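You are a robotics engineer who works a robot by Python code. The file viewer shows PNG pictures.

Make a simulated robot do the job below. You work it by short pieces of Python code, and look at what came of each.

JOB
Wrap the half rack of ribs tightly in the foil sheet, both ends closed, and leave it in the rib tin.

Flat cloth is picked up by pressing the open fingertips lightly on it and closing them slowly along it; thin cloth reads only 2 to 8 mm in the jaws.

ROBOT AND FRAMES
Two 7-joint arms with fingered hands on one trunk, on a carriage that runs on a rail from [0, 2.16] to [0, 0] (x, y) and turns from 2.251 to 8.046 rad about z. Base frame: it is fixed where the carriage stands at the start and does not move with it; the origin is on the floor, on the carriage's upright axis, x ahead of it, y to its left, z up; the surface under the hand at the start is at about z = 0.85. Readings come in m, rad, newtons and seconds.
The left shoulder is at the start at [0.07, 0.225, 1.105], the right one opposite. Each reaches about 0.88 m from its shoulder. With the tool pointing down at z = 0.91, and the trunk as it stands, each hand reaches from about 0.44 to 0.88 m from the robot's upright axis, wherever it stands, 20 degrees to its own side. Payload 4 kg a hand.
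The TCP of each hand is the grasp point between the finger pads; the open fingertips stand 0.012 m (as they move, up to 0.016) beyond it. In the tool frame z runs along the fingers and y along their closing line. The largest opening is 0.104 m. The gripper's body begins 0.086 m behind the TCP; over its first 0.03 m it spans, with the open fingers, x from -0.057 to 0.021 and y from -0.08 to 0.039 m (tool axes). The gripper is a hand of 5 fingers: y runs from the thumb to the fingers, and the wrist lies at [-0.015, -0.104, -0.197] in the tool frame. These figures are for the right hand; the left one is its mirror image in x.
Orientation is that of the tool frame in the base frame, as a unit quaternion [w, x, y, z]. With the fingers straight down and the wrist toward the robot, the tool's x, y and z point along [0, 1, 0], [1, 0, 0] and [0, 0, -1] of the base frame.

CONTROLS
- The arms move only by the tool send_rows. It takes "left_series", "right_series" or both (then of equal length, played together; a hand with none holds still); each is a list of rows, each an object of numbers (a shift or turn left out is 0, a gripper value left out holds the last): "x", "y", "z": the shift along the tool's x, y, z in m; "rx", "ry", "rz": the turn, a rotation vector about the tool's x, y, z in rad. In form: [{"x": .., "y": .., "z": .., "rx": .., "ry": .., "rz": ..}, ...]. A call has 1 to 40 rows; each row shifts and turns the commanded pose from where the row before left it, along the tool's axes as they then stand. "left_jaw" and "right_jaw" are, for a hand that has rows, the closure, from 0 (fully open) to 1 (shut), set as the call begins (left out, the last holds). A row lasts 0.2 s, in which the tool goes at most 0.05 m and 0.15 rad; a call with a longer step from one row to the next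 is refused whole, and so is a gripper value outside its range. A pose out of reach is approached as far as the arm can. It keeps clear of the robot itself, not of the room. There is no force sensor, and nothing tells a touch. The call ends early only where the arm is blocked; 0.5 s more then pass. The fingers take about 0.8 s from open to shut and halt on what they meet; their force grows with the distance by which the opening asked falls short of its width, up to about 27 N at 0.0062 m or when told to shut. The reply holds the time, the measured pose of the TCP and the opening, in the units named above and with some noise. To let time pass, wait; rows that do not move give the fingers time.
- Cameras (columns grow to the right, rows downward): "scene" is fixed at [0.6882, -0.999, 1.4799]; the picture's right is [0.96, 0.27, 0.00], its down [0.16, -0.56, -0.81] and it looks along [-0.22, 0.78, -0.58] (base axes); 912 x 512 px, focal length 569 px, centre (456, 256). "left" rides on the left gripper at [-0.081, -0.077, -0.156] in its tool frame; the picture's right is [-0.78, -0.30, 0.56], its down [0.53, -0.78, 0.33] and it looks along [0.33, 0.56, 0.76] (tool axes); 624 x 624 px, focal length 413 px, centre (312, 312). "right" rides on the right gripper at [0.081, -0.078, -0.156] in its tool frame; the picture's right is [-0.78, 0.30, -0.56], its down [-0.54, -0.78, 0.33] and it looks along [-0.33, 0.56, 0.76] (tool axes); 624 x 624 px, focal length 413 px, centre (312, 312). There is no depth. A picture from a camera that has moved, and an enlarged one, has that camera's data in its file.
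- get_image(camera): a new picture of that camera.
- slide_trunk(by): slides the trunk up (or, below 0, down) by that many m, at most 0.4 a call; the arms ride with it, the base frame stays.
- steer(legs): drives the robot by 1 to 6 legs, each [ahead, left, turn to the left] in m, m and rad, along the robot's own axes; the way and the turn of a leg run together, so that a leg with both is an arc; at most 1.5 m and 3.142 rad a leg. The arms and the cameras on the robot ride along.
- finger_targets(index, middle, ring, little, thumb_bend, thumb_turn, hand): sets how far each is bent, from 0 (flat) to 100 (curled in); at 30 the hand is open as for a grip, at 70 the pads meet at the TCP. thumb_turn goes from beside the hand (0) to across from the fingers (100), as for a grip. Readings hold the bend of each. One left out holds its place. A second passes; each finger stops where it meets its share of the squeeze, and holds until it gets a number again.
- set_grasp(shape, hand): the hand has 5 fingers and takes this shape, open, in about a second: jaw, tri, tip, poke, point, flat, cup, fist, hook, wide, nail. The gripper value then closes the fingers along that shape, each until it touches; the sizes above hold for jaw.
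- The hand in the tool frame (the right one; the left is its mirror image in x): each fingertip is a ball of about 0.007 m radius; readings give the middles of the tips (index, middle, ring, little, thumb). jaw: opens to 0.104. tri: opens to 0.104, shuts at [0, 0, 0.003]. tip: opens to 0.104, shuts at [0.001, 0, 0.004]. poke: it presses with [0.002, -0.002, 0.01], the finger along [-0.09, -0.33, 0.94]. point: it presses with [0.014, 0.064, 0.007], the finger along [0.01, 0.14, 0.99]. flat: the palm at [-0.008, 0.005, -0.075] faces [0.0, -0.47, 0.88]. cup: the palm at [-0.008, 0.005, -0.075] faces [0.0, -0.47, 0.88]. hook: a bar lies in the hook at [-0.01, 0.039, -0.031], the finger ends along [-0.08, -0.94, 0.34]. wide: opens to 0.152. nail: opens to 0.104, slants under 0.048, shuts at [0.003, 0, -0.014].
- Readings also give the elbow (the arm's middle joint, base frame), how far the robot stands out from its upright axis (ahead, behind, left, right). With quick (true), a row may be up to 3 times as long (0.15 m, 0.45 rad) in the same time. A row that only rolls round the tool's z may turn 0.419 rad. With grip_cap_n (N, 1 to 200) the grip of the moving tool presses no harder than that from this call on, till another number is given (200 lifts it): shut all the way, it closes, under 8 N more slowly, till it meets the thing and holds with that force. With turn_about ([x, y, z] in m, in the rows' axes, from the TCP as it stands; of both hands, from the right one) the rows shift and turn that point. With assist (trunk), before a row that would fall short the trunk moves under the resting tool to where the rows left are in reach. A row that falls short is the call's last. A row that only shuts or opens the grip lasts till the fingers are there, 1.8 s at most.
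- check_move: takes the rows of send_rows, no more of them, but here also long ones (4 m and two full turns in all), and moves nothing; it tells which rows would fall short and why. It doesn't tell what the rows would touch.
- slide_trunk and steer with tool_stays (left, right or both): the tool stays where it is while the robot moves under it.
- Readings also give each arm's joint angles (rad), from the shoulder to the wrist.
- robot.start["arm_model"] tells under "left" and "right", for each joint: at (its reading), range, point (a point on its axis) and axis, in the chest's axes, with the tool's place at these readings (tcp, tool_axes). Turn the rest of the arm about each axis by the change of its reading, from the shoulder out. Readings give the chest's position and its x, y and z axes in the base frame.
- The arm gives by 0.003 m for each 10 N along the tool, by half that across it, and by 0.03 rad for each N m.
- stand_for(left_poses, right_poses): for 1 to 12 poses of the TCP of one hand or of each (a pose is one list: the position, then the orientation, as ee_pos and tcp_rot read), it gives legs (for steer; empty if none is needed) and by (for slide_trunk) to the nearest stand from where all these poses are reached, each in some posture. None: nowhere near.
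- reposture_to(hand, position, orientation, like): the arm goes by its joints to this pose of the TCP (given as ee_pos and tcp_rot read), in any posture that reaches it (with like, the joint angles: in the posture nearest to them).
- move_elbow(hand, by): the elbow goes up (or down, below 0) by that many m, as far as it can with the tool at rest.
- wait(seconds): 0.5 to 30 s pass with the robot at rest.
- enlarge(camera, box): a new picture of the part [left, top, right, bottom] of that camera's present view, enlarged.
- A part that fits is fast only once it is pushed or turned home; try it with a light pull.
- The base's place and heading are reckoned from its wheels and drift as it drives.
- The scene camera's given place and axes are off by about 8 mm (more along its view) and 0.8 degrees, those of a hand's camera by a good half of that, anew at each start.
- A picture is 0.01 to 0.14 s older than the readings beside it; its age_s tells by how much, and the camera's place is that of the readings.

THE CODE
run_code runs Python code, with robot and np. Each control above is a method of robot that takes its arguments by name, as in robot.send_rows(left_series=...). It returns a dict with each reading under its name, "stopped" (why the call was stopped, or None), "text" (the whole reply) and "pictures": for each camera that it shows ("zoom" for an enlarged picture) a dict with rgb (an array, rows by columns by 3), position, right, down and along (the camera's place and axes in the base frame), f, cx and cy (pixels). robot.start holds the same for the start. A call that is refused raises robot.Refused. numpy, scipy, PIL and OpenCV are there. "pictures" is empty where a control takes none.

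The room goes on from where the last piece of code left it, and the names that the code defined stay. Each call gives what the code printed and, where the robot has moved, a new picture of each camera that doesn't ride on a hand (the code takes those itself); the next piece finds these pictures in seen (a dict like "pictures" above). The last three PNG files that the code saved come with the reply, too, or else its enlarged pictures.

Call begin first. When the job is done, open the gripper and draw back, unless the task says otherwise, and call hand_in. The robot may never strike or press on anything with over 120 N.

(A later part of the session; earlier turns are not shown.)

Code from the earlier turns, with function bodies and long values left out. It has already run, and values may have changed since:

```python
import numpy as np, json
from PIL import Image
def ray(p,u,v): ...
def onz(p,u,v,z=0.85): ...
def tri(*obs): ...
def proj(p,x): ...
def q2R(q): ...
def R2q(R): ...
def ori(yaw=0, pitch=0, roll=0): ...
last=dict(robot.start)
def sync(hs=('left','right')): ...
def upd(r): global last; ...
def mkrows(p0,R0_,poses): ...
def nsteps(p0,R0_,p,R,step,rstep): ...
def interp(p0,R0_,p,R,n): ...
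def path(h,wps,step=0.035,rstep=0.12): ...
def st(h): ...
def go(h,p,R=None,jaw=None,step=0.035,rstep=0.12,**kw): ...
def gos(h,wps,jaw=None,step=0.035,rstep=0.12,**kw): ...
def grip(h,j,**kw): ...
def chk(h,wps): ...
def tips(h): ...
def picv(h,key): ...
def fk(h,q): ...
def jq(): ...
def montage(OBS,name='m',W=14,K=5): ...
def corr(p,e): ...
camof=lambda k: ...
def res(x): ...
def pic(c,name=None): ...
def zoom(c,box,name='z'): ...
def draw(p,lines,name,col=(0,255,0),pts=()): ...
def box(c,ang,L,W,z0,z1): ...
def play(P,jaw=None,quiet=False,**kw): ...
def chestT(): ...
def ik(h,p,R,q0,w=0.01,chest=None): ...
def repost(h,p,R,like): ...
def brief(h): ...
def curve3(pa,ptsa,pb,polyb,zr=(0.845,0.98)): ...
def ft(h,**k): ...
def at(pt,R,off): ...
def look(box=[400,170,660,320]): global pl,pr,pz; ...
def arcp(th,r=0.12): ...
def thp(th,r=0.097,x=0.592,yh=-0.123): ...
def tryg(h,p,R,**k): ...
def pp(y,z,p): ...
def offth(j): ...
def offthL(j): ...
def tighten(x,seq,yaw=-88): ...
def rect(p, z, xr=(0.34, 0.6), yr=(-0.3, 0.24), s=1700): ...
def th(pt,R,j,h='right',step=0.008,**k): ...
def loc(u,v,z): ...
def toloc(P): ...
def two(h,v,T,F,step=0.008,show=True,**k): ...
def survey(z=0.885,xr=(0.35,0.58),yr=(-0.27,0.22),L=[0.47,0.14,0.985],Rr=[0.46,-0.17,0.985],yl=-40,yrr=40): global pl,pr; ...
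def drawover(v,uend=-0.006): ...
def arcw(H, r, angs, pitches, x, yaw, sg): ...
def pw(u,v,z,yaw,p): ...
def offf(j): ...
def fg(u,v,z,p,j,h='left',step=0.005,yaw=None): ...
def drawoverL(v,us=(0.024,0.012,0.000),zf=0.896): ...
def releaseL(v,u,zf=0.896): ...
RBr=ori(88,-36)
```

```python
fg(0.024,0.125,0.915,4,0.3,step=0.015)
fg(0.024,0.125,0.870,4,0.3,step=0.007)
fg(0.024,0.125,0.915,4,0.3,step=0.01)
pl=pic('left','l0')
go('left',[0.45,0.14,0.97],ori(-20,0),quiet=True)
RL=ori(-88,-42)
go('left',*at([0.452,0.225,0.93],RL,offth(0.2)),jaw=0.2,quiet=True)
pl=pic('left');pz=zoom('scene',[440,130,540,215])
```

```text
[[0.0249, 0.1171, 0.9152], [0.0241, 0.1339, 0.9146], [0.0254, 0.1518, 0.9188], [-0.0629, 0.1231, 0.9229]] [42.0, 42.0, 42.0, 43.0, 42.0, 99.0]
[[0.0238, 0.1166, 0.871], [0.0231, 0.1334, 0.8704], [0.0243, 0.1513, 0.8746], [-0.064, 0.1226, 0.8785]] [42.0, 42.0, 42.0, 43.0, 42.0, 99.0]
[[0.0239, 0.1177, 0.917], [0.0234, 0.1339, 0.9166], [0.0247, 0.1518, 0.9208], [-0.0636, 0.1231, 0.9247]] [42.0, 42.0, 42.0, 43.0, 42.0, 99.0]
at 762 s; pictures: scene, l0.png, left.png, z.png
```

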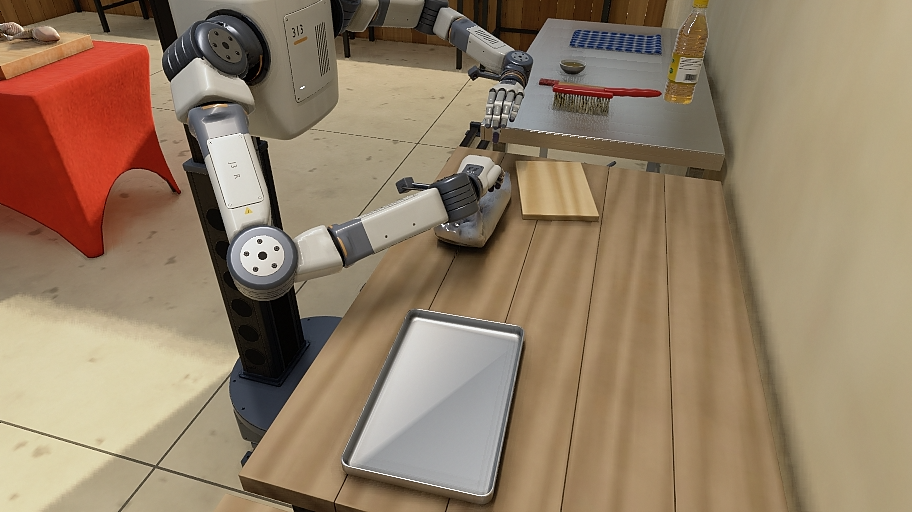

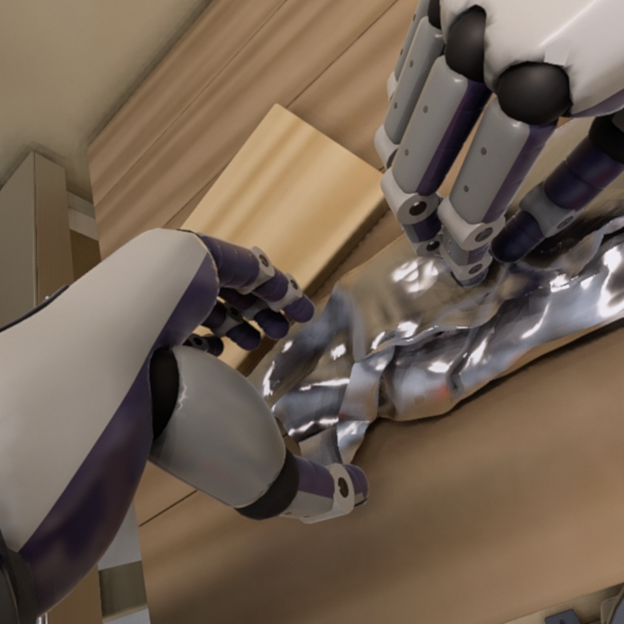

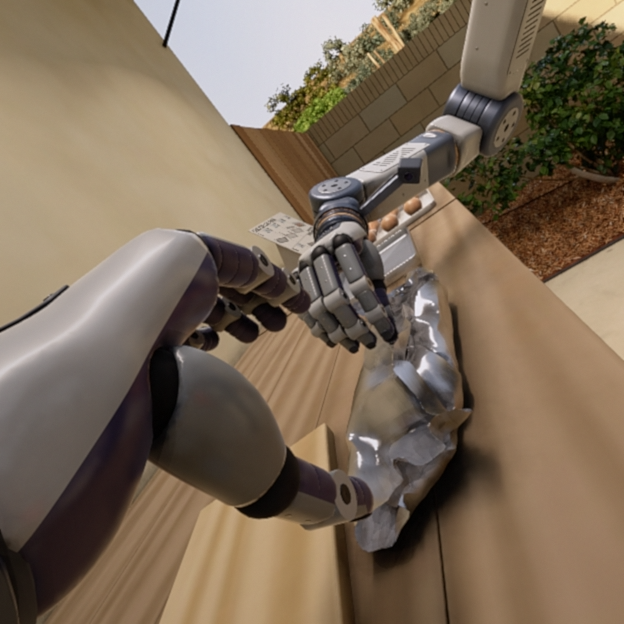

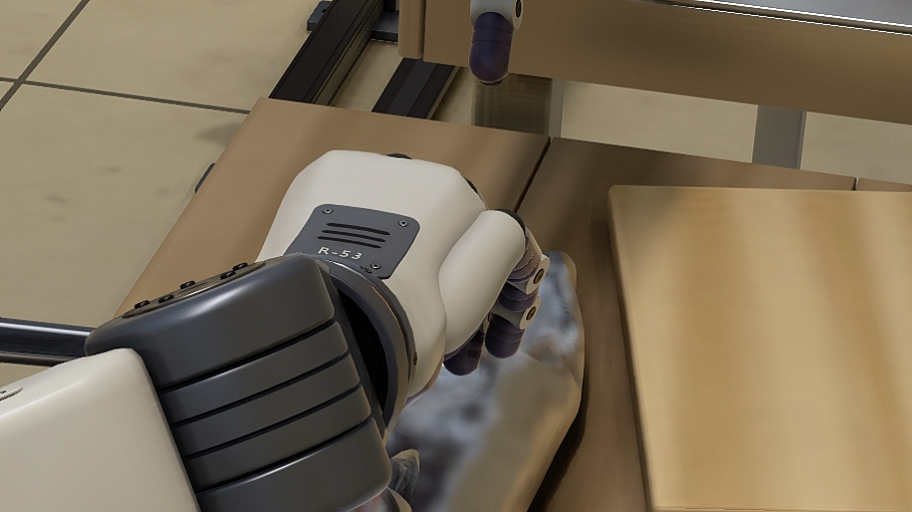

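```python
z1=zoom('left',[300,360,520,580],'z1')
th([0.468,0.232,0.882],RL,0.2,h='left',step=0.015);print(last['left_elbow'])
pl=pic('left');z2=zoom('left',[250,280,470,500],'z2')
```

```text
[0.4678 0.231  0.8823] [38.0, 99.0] [-0.      0.0002 -0.0001]
[0.1871, 0.5207, 1.0786]
at 764 s; pictures: scene, z1.png, left.png, z2.png
```

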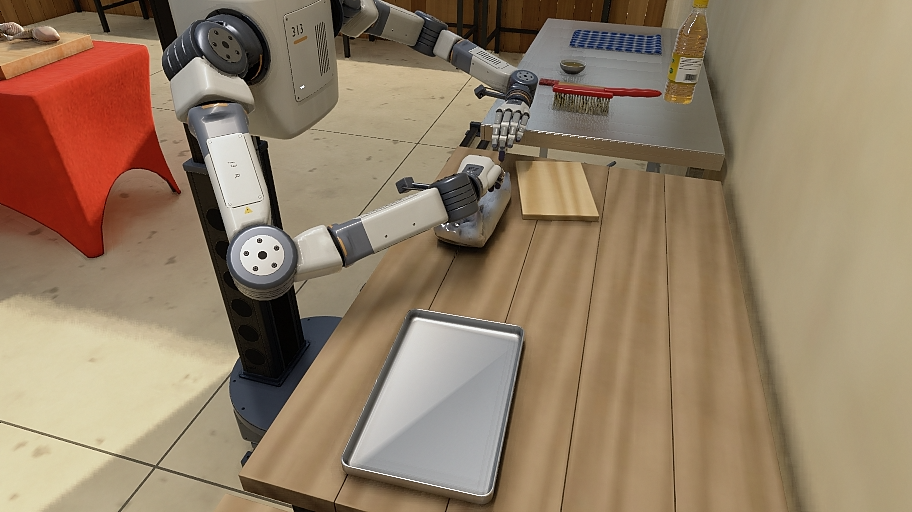

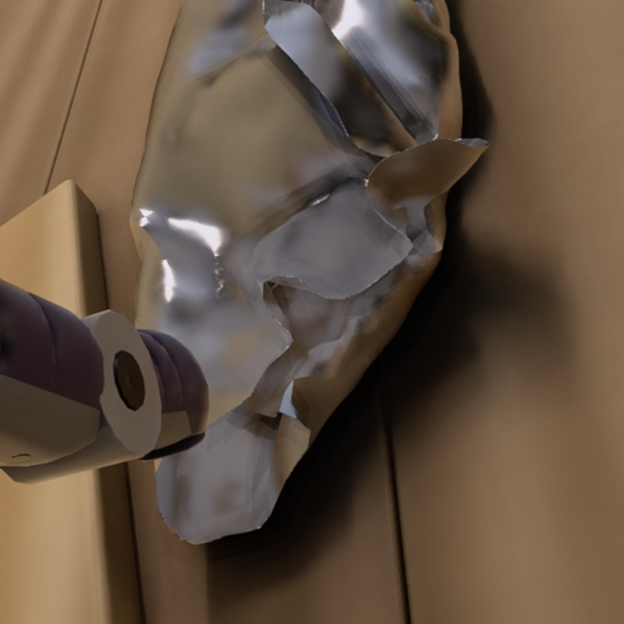

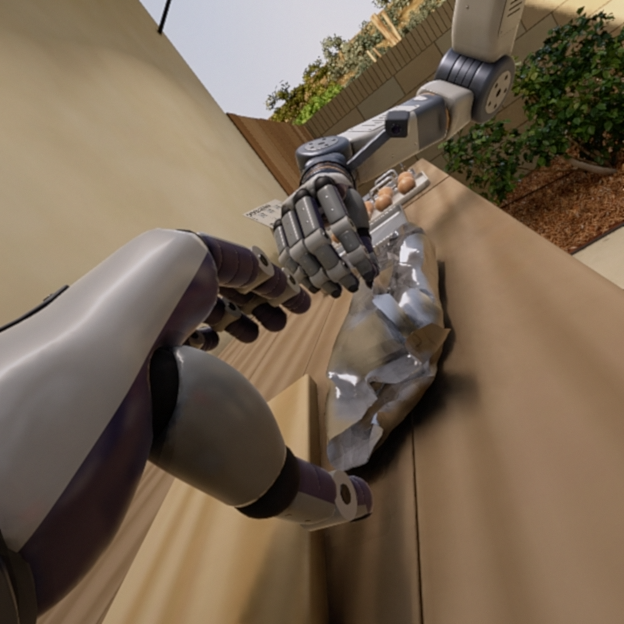

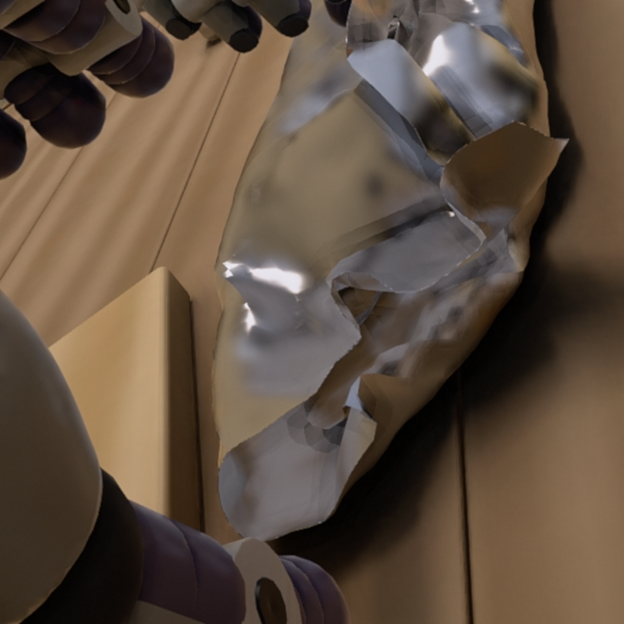

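```python
for a,b in [((195,544),(250,540)),((262,527),(325,522)),((310,430),(376,422)),((295,378),(360,377)),((488,143),(568,140)),((292,340),(360,338)),((155,475),(220,475)),((440,255),(522,272)),((140,212),(225,265))]:
    print(a,b,tri((z1,*a),(z2,*b)))
```

```text
(195, 544) (250, 540) (array([0.4956, 0.1864, 0.8676]), [0.0016, 0.0016])
(262, 527) (325, 522) (array([0.4846, 0.181 , 0.8604]), [0.0011, 0.0011])
(310, 430) (376, 422) (array([0.4678, 0.1717, 0.8687]), [0.001, 0.001])
(295, 378) (360, 377) (array([0.4682, 0.1626, 0.8734]), [0.0013, 0.0013])
(488, 143) (568, 140) (array([0.4143, 0.1306, 0.8811]), [0.0007, 0.0007])
(292, 340) (360, 338) (array([0.4649, 0.1588, 0.8788]), [0.001, 0.001])
(155, 475) (220, 475) (array([0.4994, 0.1753, 0.8759]), [0.0008, 0.0008])
(440, 255) (522, 272) (array([0.4396, 0.1248, 0.8567]), [0.0008, 0.0008])
(140, 212) (225, 265) (array([0.5125, 0.0869, 0.8786]), [0.0008, 0.0008])
at 764 s; pictures: none, as the robot has not moved
```

```python
th([0.468,0.205,0.866],RL,0.2,h='left',step=0.01)
th([0.468,0.190,0.860],RL,0.2,h='left',step=0.005)
z1=zoom('left',[250,340,470,560],'z1')
th([0.469,0.174,0.8595],RL,0.2,h='left',step=0.004)
z2=zoom('left',[250,340,470,560],'z2')
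```

```text
[0.4689 0.2026 0.865 ] [38.0, 99.0] [ 0.0012 -0.0013 -0.0014]
[0.4678 0.1879 0.8602] [38.0, 99.0] [ 0.0001 -0.001  -0.0002]
[0.47   0.1716 0.8607] [38.0, 99.0] [ 0.0012 -0.0013  0.0007]
at 768 s; pictures: scene, z1.png, z2.png
```

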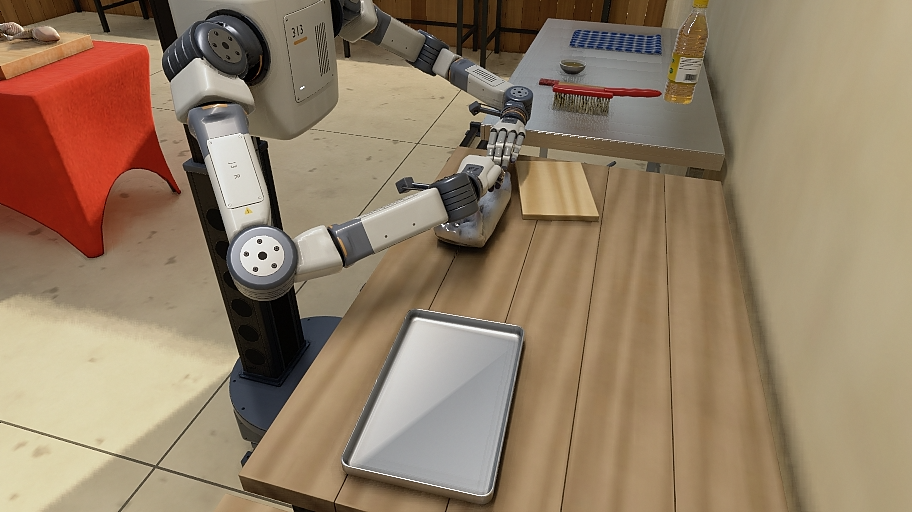

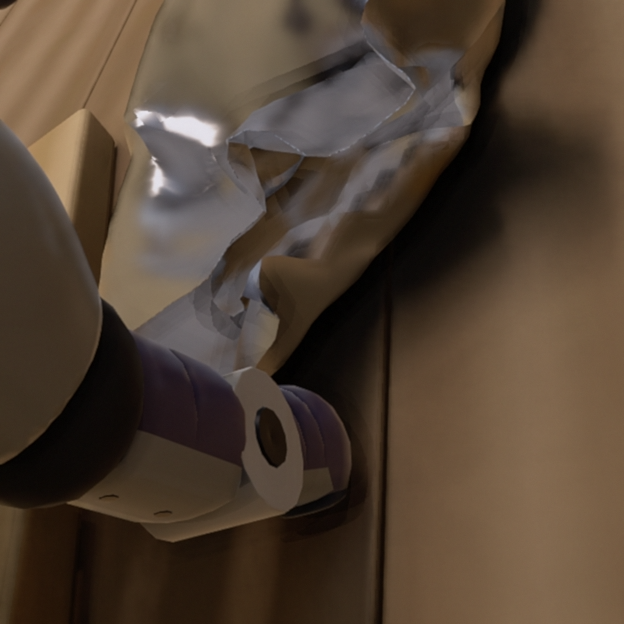

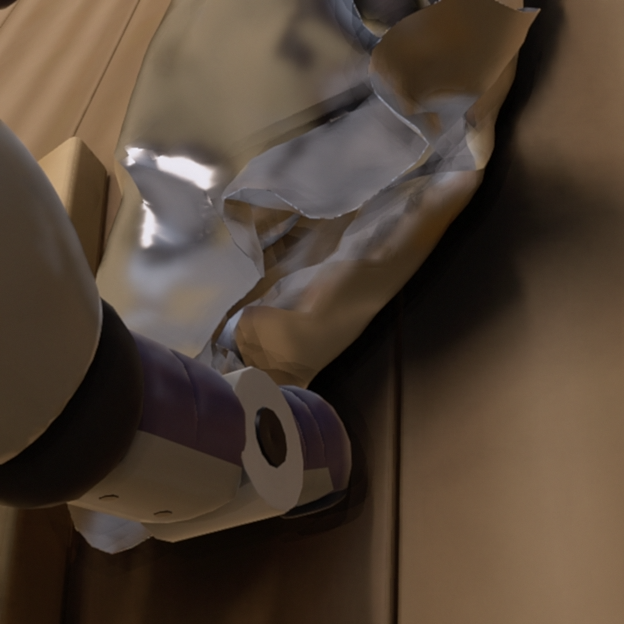

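```python
th([0.475,0.168,0.863],RL,0.2,h='left',step=0.004)
th([0.480,0.166,0.876],RL,0.2,h='left',step=0.004)
z2=zoom('left',[220,300,500,580],'z2');pz=zoom('scene',[470,140,550,210])
```

```text
[0.4762 0.1665 0.8633] [38.0, 99.0] [ 0.0015 -0.0004 -0.0001]
[0.482  0.1652 0.8764] [38.0, 99.0] [0.0022 0.0003 0.    ]
at 770 s; pictures: scene, z2.png, z.png
```

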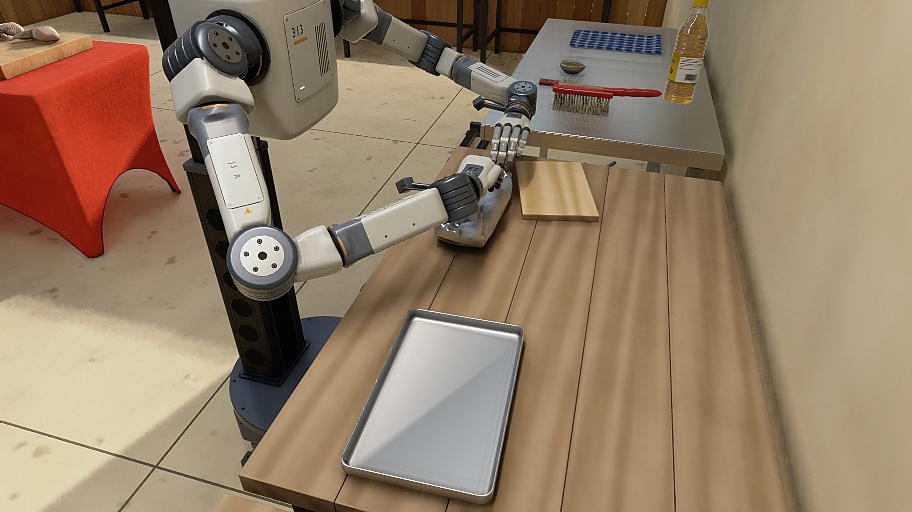

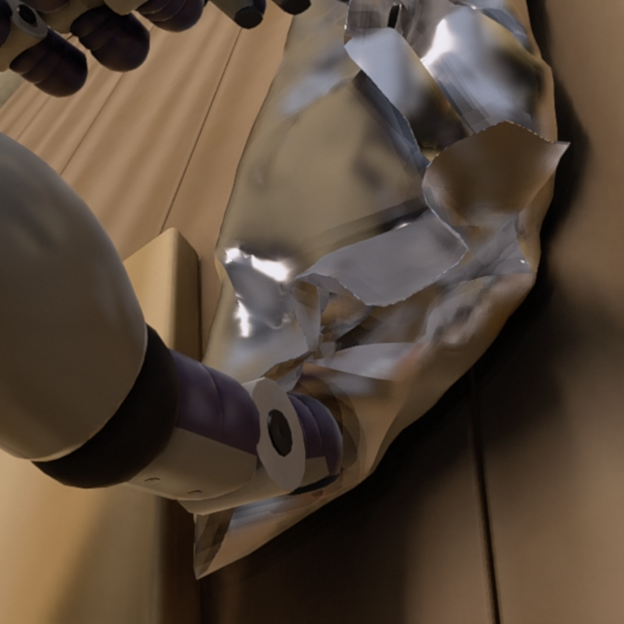

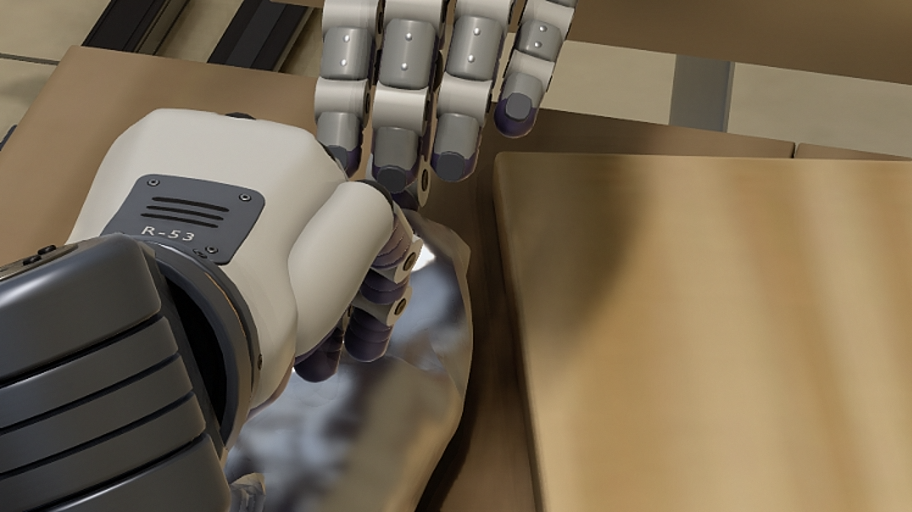

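```python
th([0.470,0.178,0.880],RL,0.2,h='left',step=0.005)
th([0.455,0.215,0.905],RL,0.2,h='left',step=0.012)
z1=zoom('left',[270,320,510,560],'z1')
th([0.472,0.232,0.875],RL,0.2,h='left',step=0.012)
z2=zoom('left',[250,270,490,510],'z2')
```

```text
[0.4721 0.1768 0.8813] [38.0, 99.0] [ 0.0023 -0.0001  0.0008]
[0.456  0.214  0.9056] [38.0, 99.0] [0.0012 0.0001 0.0002]
[0.4738 0.2289 0.8747] [38.0, 99.0] [ 0.0021 -0.002  -0.0007]
at 773 s; pictures: scene, z1.png, z2.png
```

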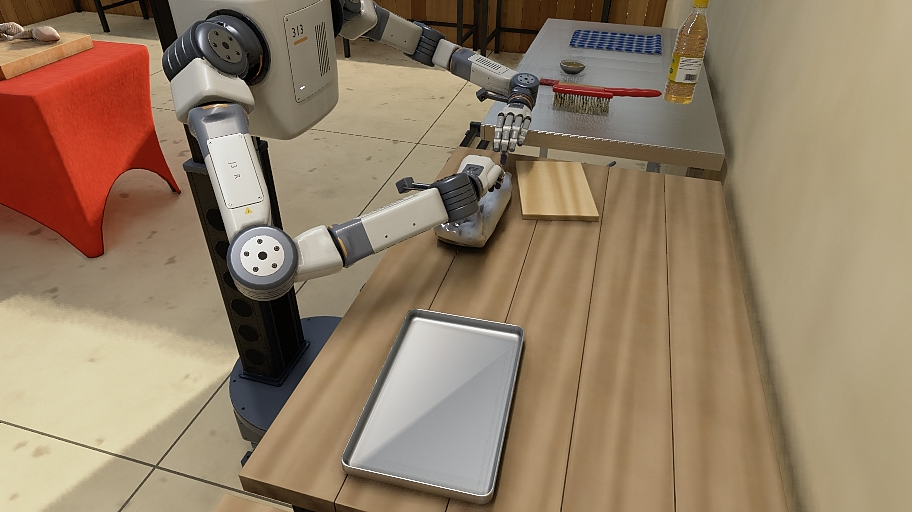

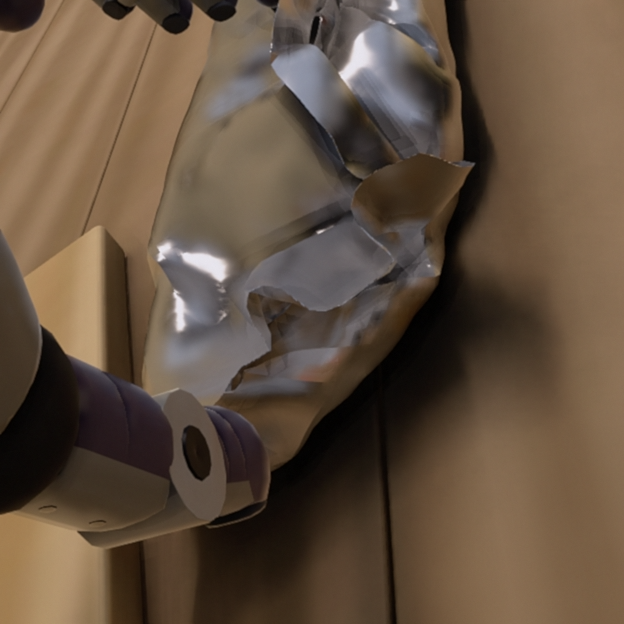

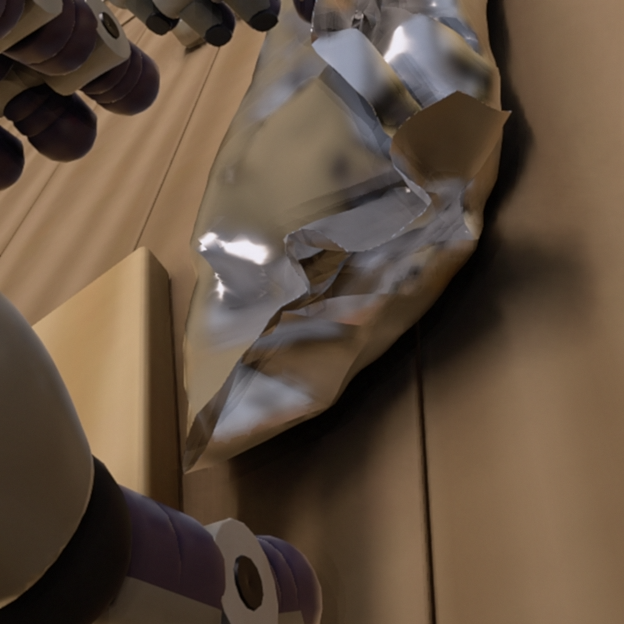

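```python
th([0.490,0.235,0.915],RL,0.2,h='left',step=0.015)
z3=zoom('left',[320,330,560,570],'z3')
```

```text
[0.4923 0.2334 0.916 ] [38.0, 99.0] [ 0.0026 -0.0005  0.0005]
at 774 s; pictures: scene, z3.png
```

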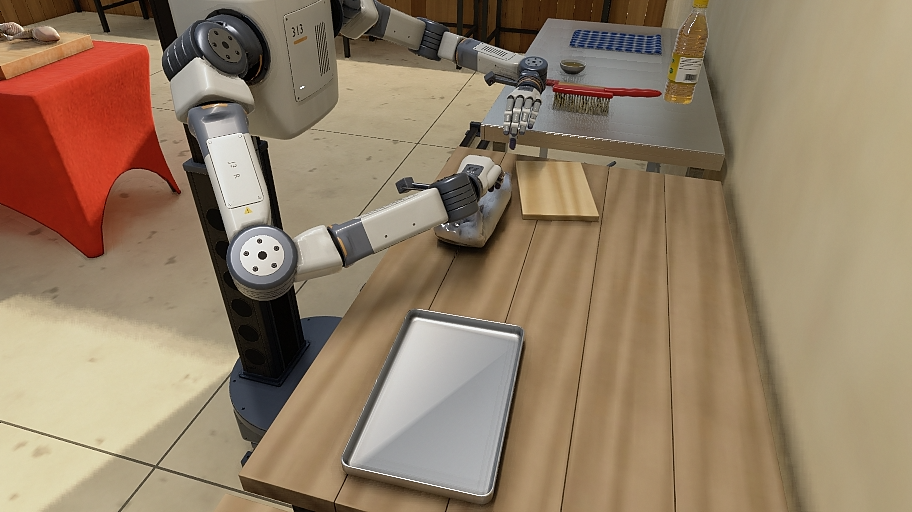

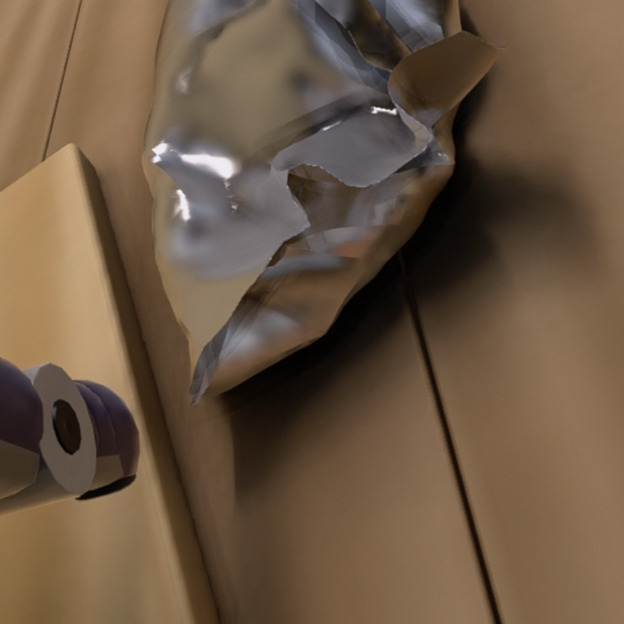

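```python
for a,b in [((184,474),(192,404)),((328,408),(326,333)),((511,111),(501,49)),((308,292),(309,226)),((478,240),(454,163)),((142,248),(73,144))]:
    print(a,b,tri((z2,*a),(z3,*b)))
print(tips('right'))
```

```text
(184, 474) (192, 404) (array([0.5038, 0.1835, 0.8725]), [0.0006, 0.0006])
(328, 408) (326, 333) (array([0.4776, 0.1648, 0.8601]), [0.0009, 0.0009])
(511, 111) (501, 49) (array([0.4153, 0.1341, 0.8846]), [0.0001, 0.0001])
(308, 292) (309, 226) (array([0.4665, 0.1615, 0.8839]), [0.0004, 0.0004])
(478, 240) (454, 163) (array([0.4398, 0.1224, 0.856 ]), [0.0004, 0.0004])
(142, 248) (73, 144) (array([0.5551, 0.0362, 0.87  ]), [0.0009, 0.0009])
[[0.4555 0.0217 0.9121]
 [0.4737 0.0211 0.9132]
 [0.4894 0.019  0.9156]
 [0.5047 0.0131 0.9267]
 [0.4615 0.0015 0.8996]]
at 774 s; pictures: none, as the robot has not moved
```

```python
go('left',[0.47,0.15,0.98],ori(-40,-15),quiet=True)
two('left',0.143,(-0.062,0.915),(0.057,0.932),step=0.03,grip_cap_n=5)
two('left',0.143,(-0.062,0.863),(0.057,0.878),step=0.01)
pl=pic('left');pz=zoom('scene',[470,140,550,210])
```

```text
j0.01 p-8 [[0.0549, 0.1379, 0.932], [0.0568, 0.155, 0.9315], [0.057, 0.1719, 0.9353], [-0.0599, 0.1429, 0.9176]] [31.0, 30.0, 30.0, 34.0, 34.0, 97.0]
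j0.01 p-7 [[0.0547, 0.1372, 0.8768], [0.0565, 0.1544, 0.8764], [0.0568, 0.1712, 0.8803], [-0.0603, 0.1421, 0.8649]] [31.0, 30.0, 30.0, 34.0, 34.0, 97.0]
at 780 s; pictures: scene, left.png, z.png
```

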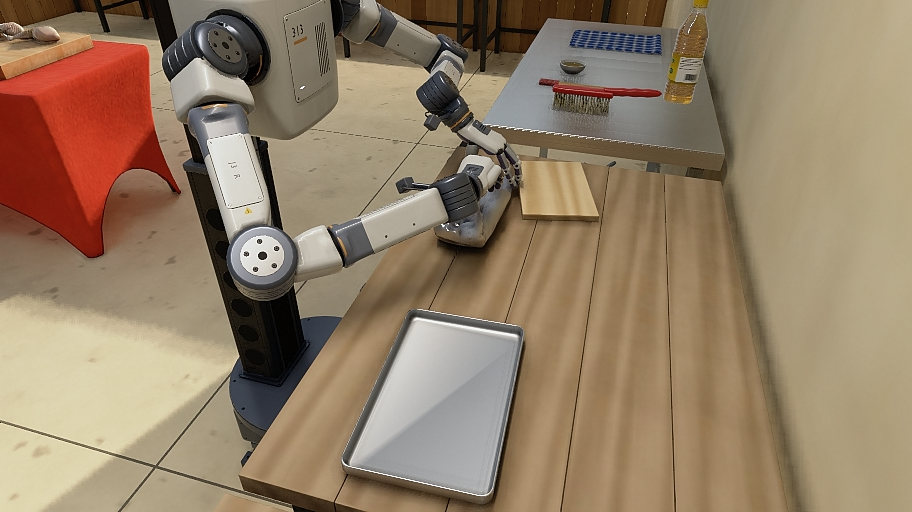

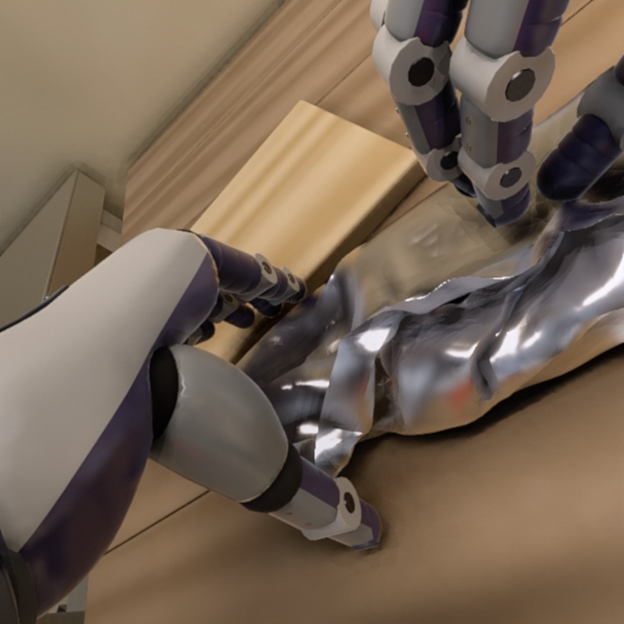

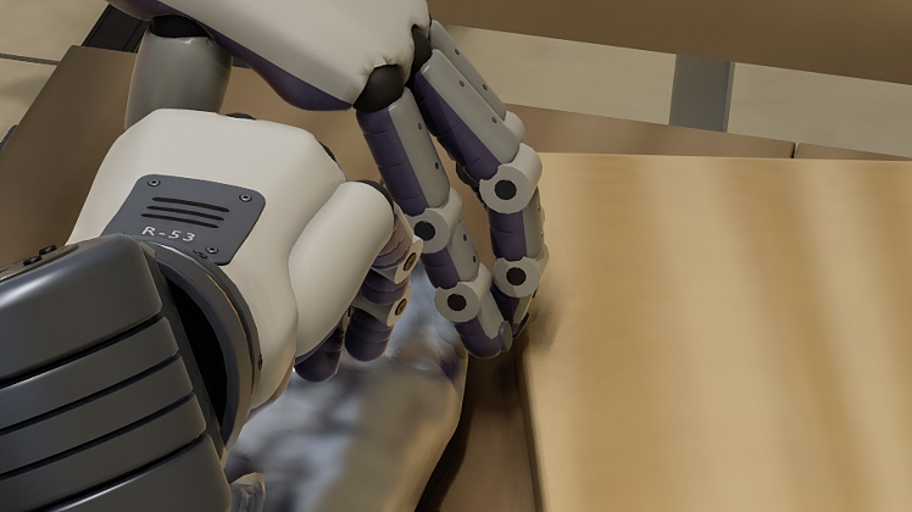

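```python
two('left',0.143,(-0.052,0.860),(0.051,0.872),step=0.005)
two('left',0.143,(-0.036,0.8595),(0.043,0.866),step=0.005)
pl=pic('left','l0')
two('left',0.143,(-0.024,0.8595),(0.036,0.865),step=0.005)
two('left',0.140,(-0.024,0.873),(0.036,0.878),step=0.004)
pl=pic('left');pz=zoom('scene',[470,140,550,210])
```

```text
j0.16 p-7 [[0.0487, 0.1372, 0.8701], [0.0519, 0.1542, 0.8725], [0.0518, 0.1706, 0.8762], [-0.0499, 0.1436, 0.8621]] [36.0, 36.0, 36.0, 38.0, 36.0, 98.0]
j0.39 p-5 [[0.0548, 0.1367, 0.8659], [0.0527, 0.1546, 0.8661], [0.0513, 0.1706, 0.8712], [-0.0389, 0.1428, 0.8585]] [35.0, 38.0, 39.0, 40.0, 39.0, 99.0]
j0.57 p-5 [[0.055, 0.1367, 0.8664], [0.0523, 0.1528, 0.8668], [0.0496, 0.1687, 0.8709], [-0.0324, 0.1419, 0.8603]] [38.0, 40.0, 42.0, 42.0, 41.0, 99.0]
j0.57 p-5 [[0.0487, 0.1335, 0.8783], [0.046, 0.1505, 0.8783], [0.0435, 0.166, 0.8824], [-0.0239, 0.1396, 0.8731]] [44.0, 46.0, 48.0, 49.0, 47.0, 100.0]
at 785 s; pictures: scene, l0.png, left.png, z.png
```

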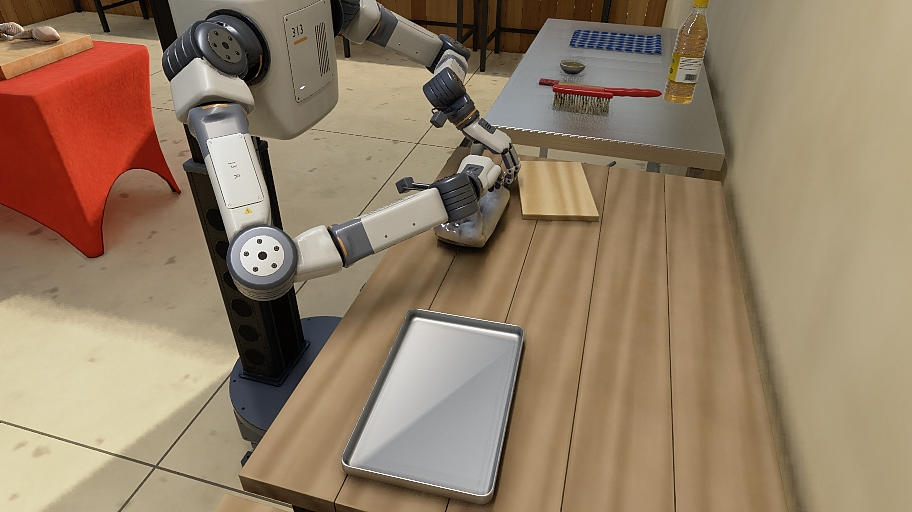

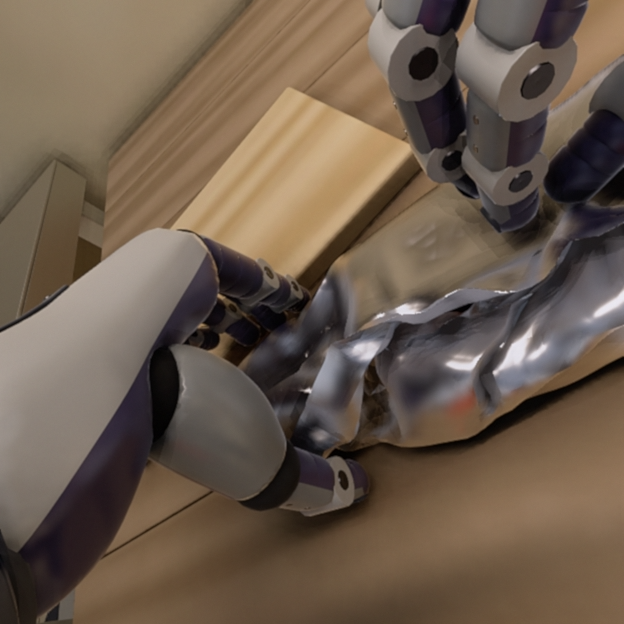

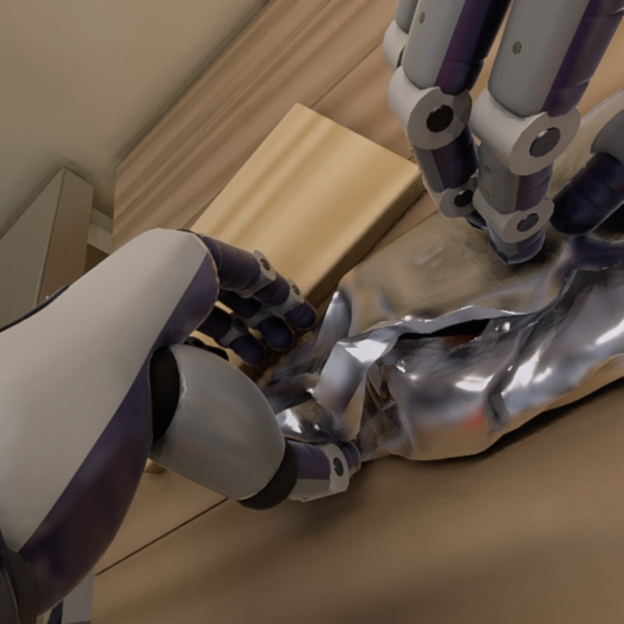

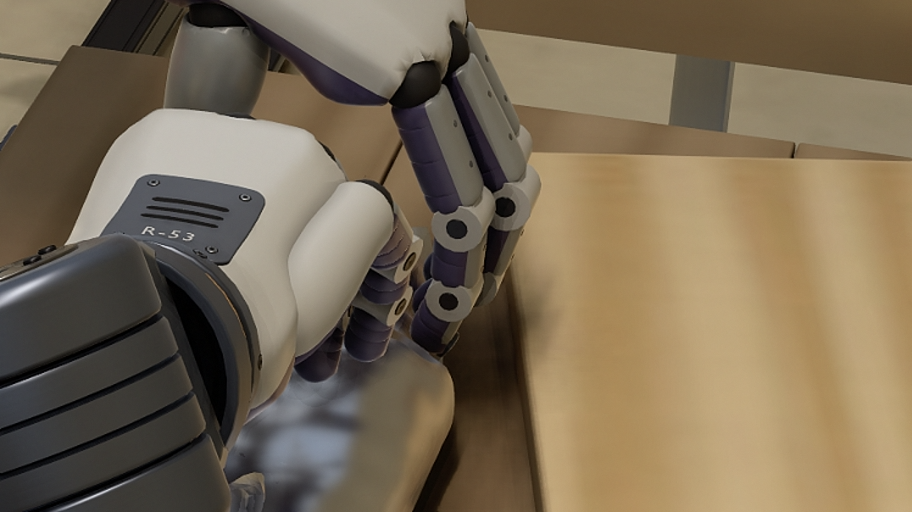

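```python
grip('left',0.57,quiet=True);print(toloc(tips('left')))
two('left',0.132,(-0.024,0.890),(0.036,0.895),step=0.004)
pl=pic('left');pr=pic('right');pz=zoom('scene',[470,140,550,210])
```

```text
[[ 0.0374  0.1334  0.8771]
 [ 0.0315  0.15    0.8765]
 [ 0.0298  0.1668  0.8799]
 [ 0.0307  0.1815  0.8927]
 [-0.0144  0.1392  0.8739]]
j0.57 p-5 [[0.0379, 0.1254, 0.8937], [0.0368, 0.1421, 0.8939], [0.0373, 0.1586, 0.8978], [-0.0221, 0.1312, 0.8913]] [53.0, 53.0, 53.0, 53.0, 51.0, 100.0]
at 787 s; pictures: scene, left.png, right.png, z.png
```

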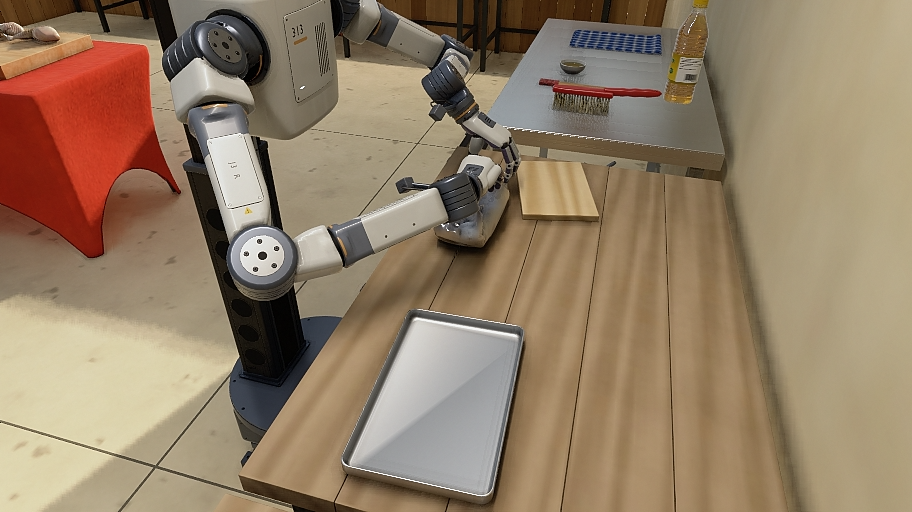

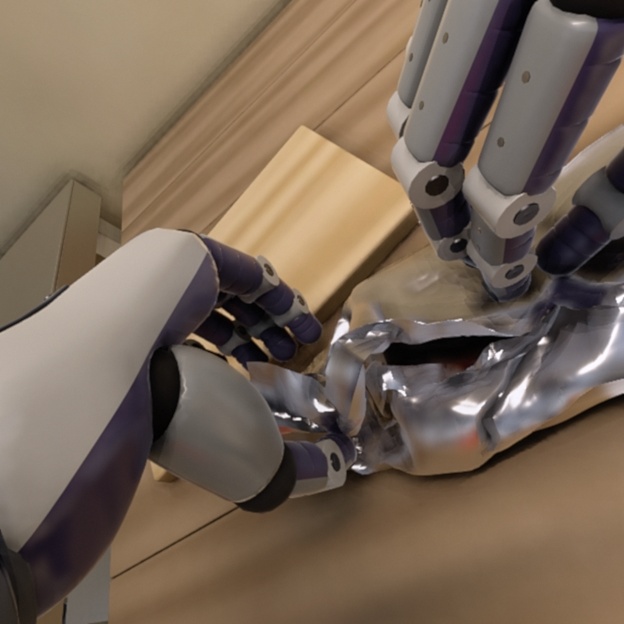

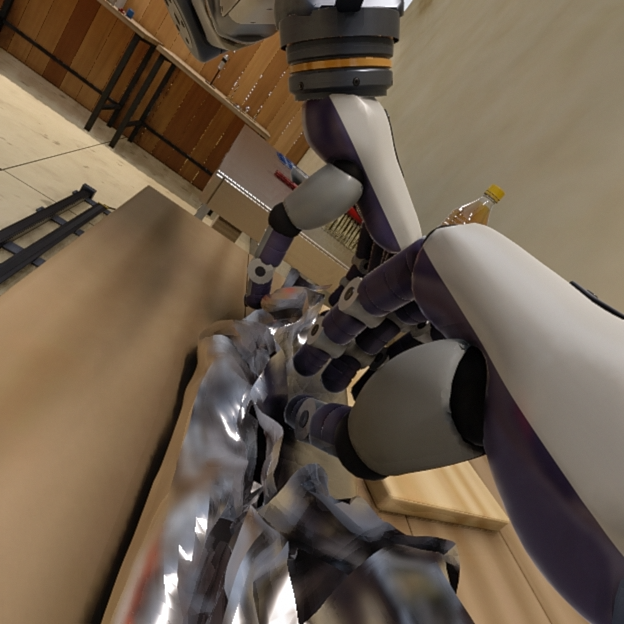

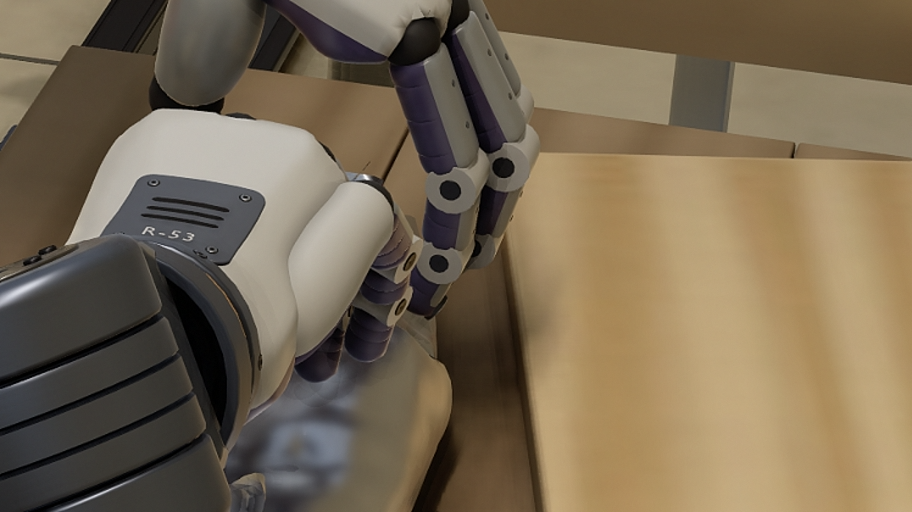

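```python
two('left',0.138,(-0.032,0.935),(0.044,0.94),step=0.008,grip_cap_n=10)
pl=pic('left','l0')
go('left',[0.46,0.16,0.985],ori(-30,-10),quiet=True)
go('left',*at([0.470,0.235,0.925],RL,offth(0.2)),jaw=0.2,quiet=True)
z1=zoom('left',[300,330,540,570],'z1')
th([0.460,0.230,0.878],RL,0.2,h='left',step=0.015)
z2=zoom('left',[250,260,490,500],'z2')
```

```text
j0.42 p-4 [[0.0416, 0.1318, 0.9375], [0.0427, 0.1479, 0.9375], [0.0415, 0.1634, 0.943], [-0.0332, 0.1358, 0.9355]] [47.0, 47.0, 47.0, 47.0, 50.0, 100.0]
[0.4606 0.2306 0.8792] [39.0, 99.0] [0.0006 0.0012 0.0012]
at 795 s; pictures: scene, l0.png, z1.png, z2.png
```

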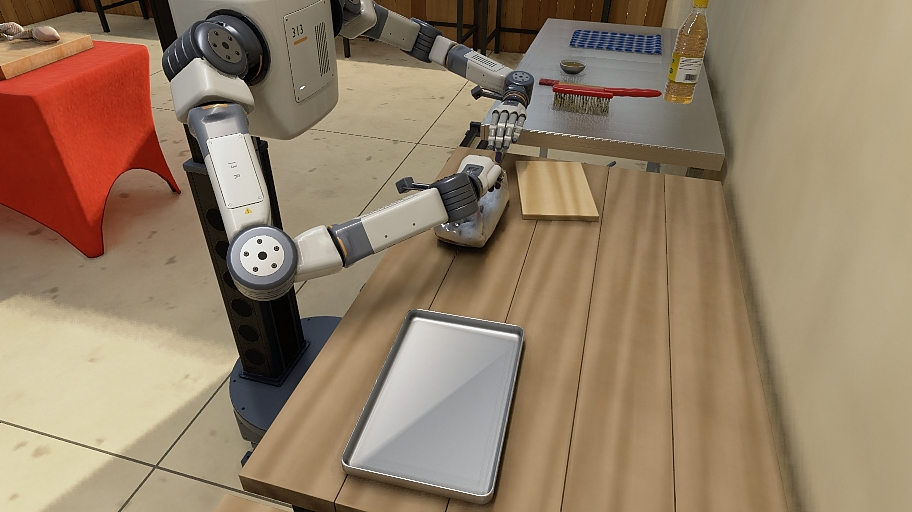

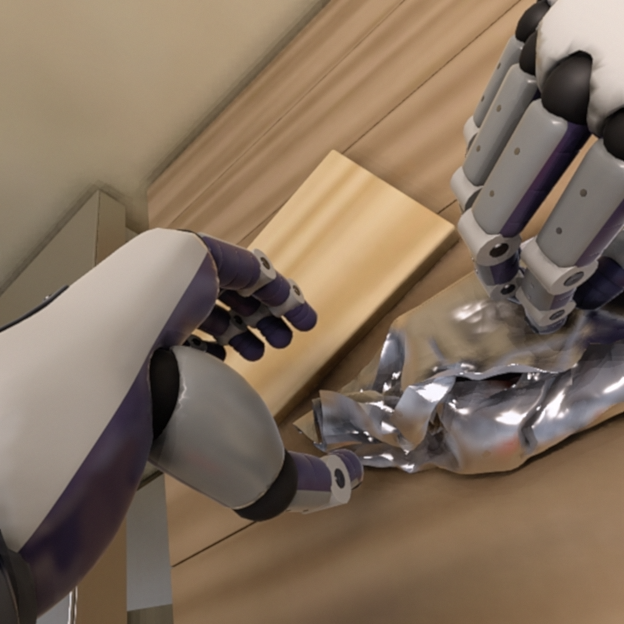

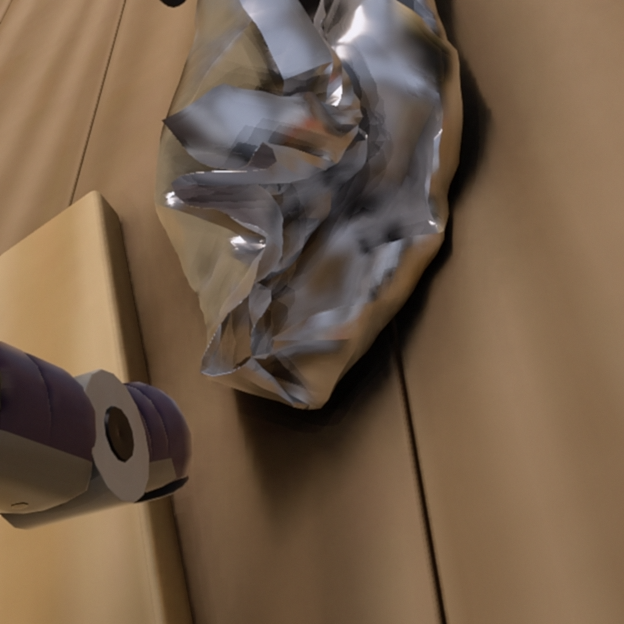

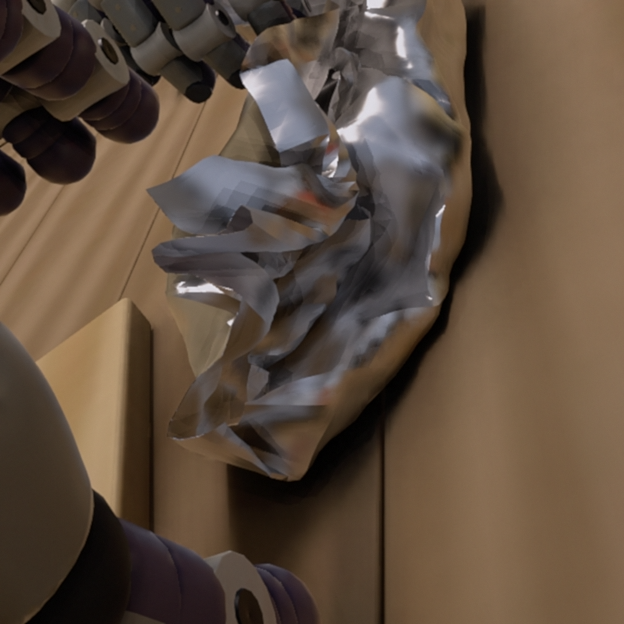

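```python
for a,b in [((203,373),(168,436)),((318,408),(298,480)),((163,122),(147,190)),((445,232),(440,305)),((95,191),(126,298))]:
    print(a,b,tri((z1,*a),(z2,*b)))
```

```text
(203, 373) (168, 436) (array([0.4912, 0.1742, 0.885 ]), [0.0, 0.0])
(318, 408) (298, 480) (array([0.4822, 0.159 , 0.8525]), [0.0, 0.0])
(163, 122) (147, 190) (array([0.4804, 0.1285, 0.9208]), [0.0001, 0.0001])
(445, 232) (440, 305) (array([0.4415, 0.1223, 0.855 ]), [0.0001, 0.0001])
(95, 191) (126, 298) (array([0.56  , 0.0285, 0.866 ]), [0.0001, 0.0001])
at 795 s; pictures: none, as the robot has not moved
```

```python
th([0.460,0.0,0.93],RBr,0.92,step=0.008)
go('right',[0.465,-0.04,0.965],ori(30,-10),quiet=True)
upd(robot.set_grasp(shape='wide',hand='right'))
Rg=ori(0,0)
r=chk('right',[([0.462,0.012,0.935],Rg),([0.462,0.012,0.868],Rg),([0.462,0.012,0.895],ori(0,0,-8))])
if 'every row' in r['text']:
    go('right',[0.462,0.012,0.935],Rg,jaw=0.2,quiet=True);print(tips('right'))
pl=pic('left');pr=pic('right')
a=rect(pl,0.868,xr=(0.36,0.56),yr=(-0.2,0.22),s=2200);b=rect(pr,0.868,xr=(0.36,0.56),yr=(-0.2,0.22),s=2200)
Image.fromarray(np.vstack([a,b])).save('rect.png')
print(ori(0,0,-8).apply([1,0,0]))
```

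```text
[ 0.4614 -0.0009  0.9298] [67.0, 100.0] [ 0.0015  0.     -0.0002]
every row is in reach
right fingertips at the last pose, as now bent (base frame): [[0.542, 0.021, 0.905], [0.545, 0.005, 0.908], [0.543, -0.012, 0.912], [0.538, -0.028, 0.934], [0.383, 0.014, 0.907]]
[[ 0.5295  0.0196  0.9366]
 [ 0.5306  0.0018  0.9367]
 [ 0.5313 -0.0132  0.9396]
 [ 0.5276 -0.0304  0.9594]
 [ 0.395   0.0138  0.9375]]
[ 0.      0.9903 -0.1392]
at 801 s; pictures: scene, left.png, right.png, rect.png
```

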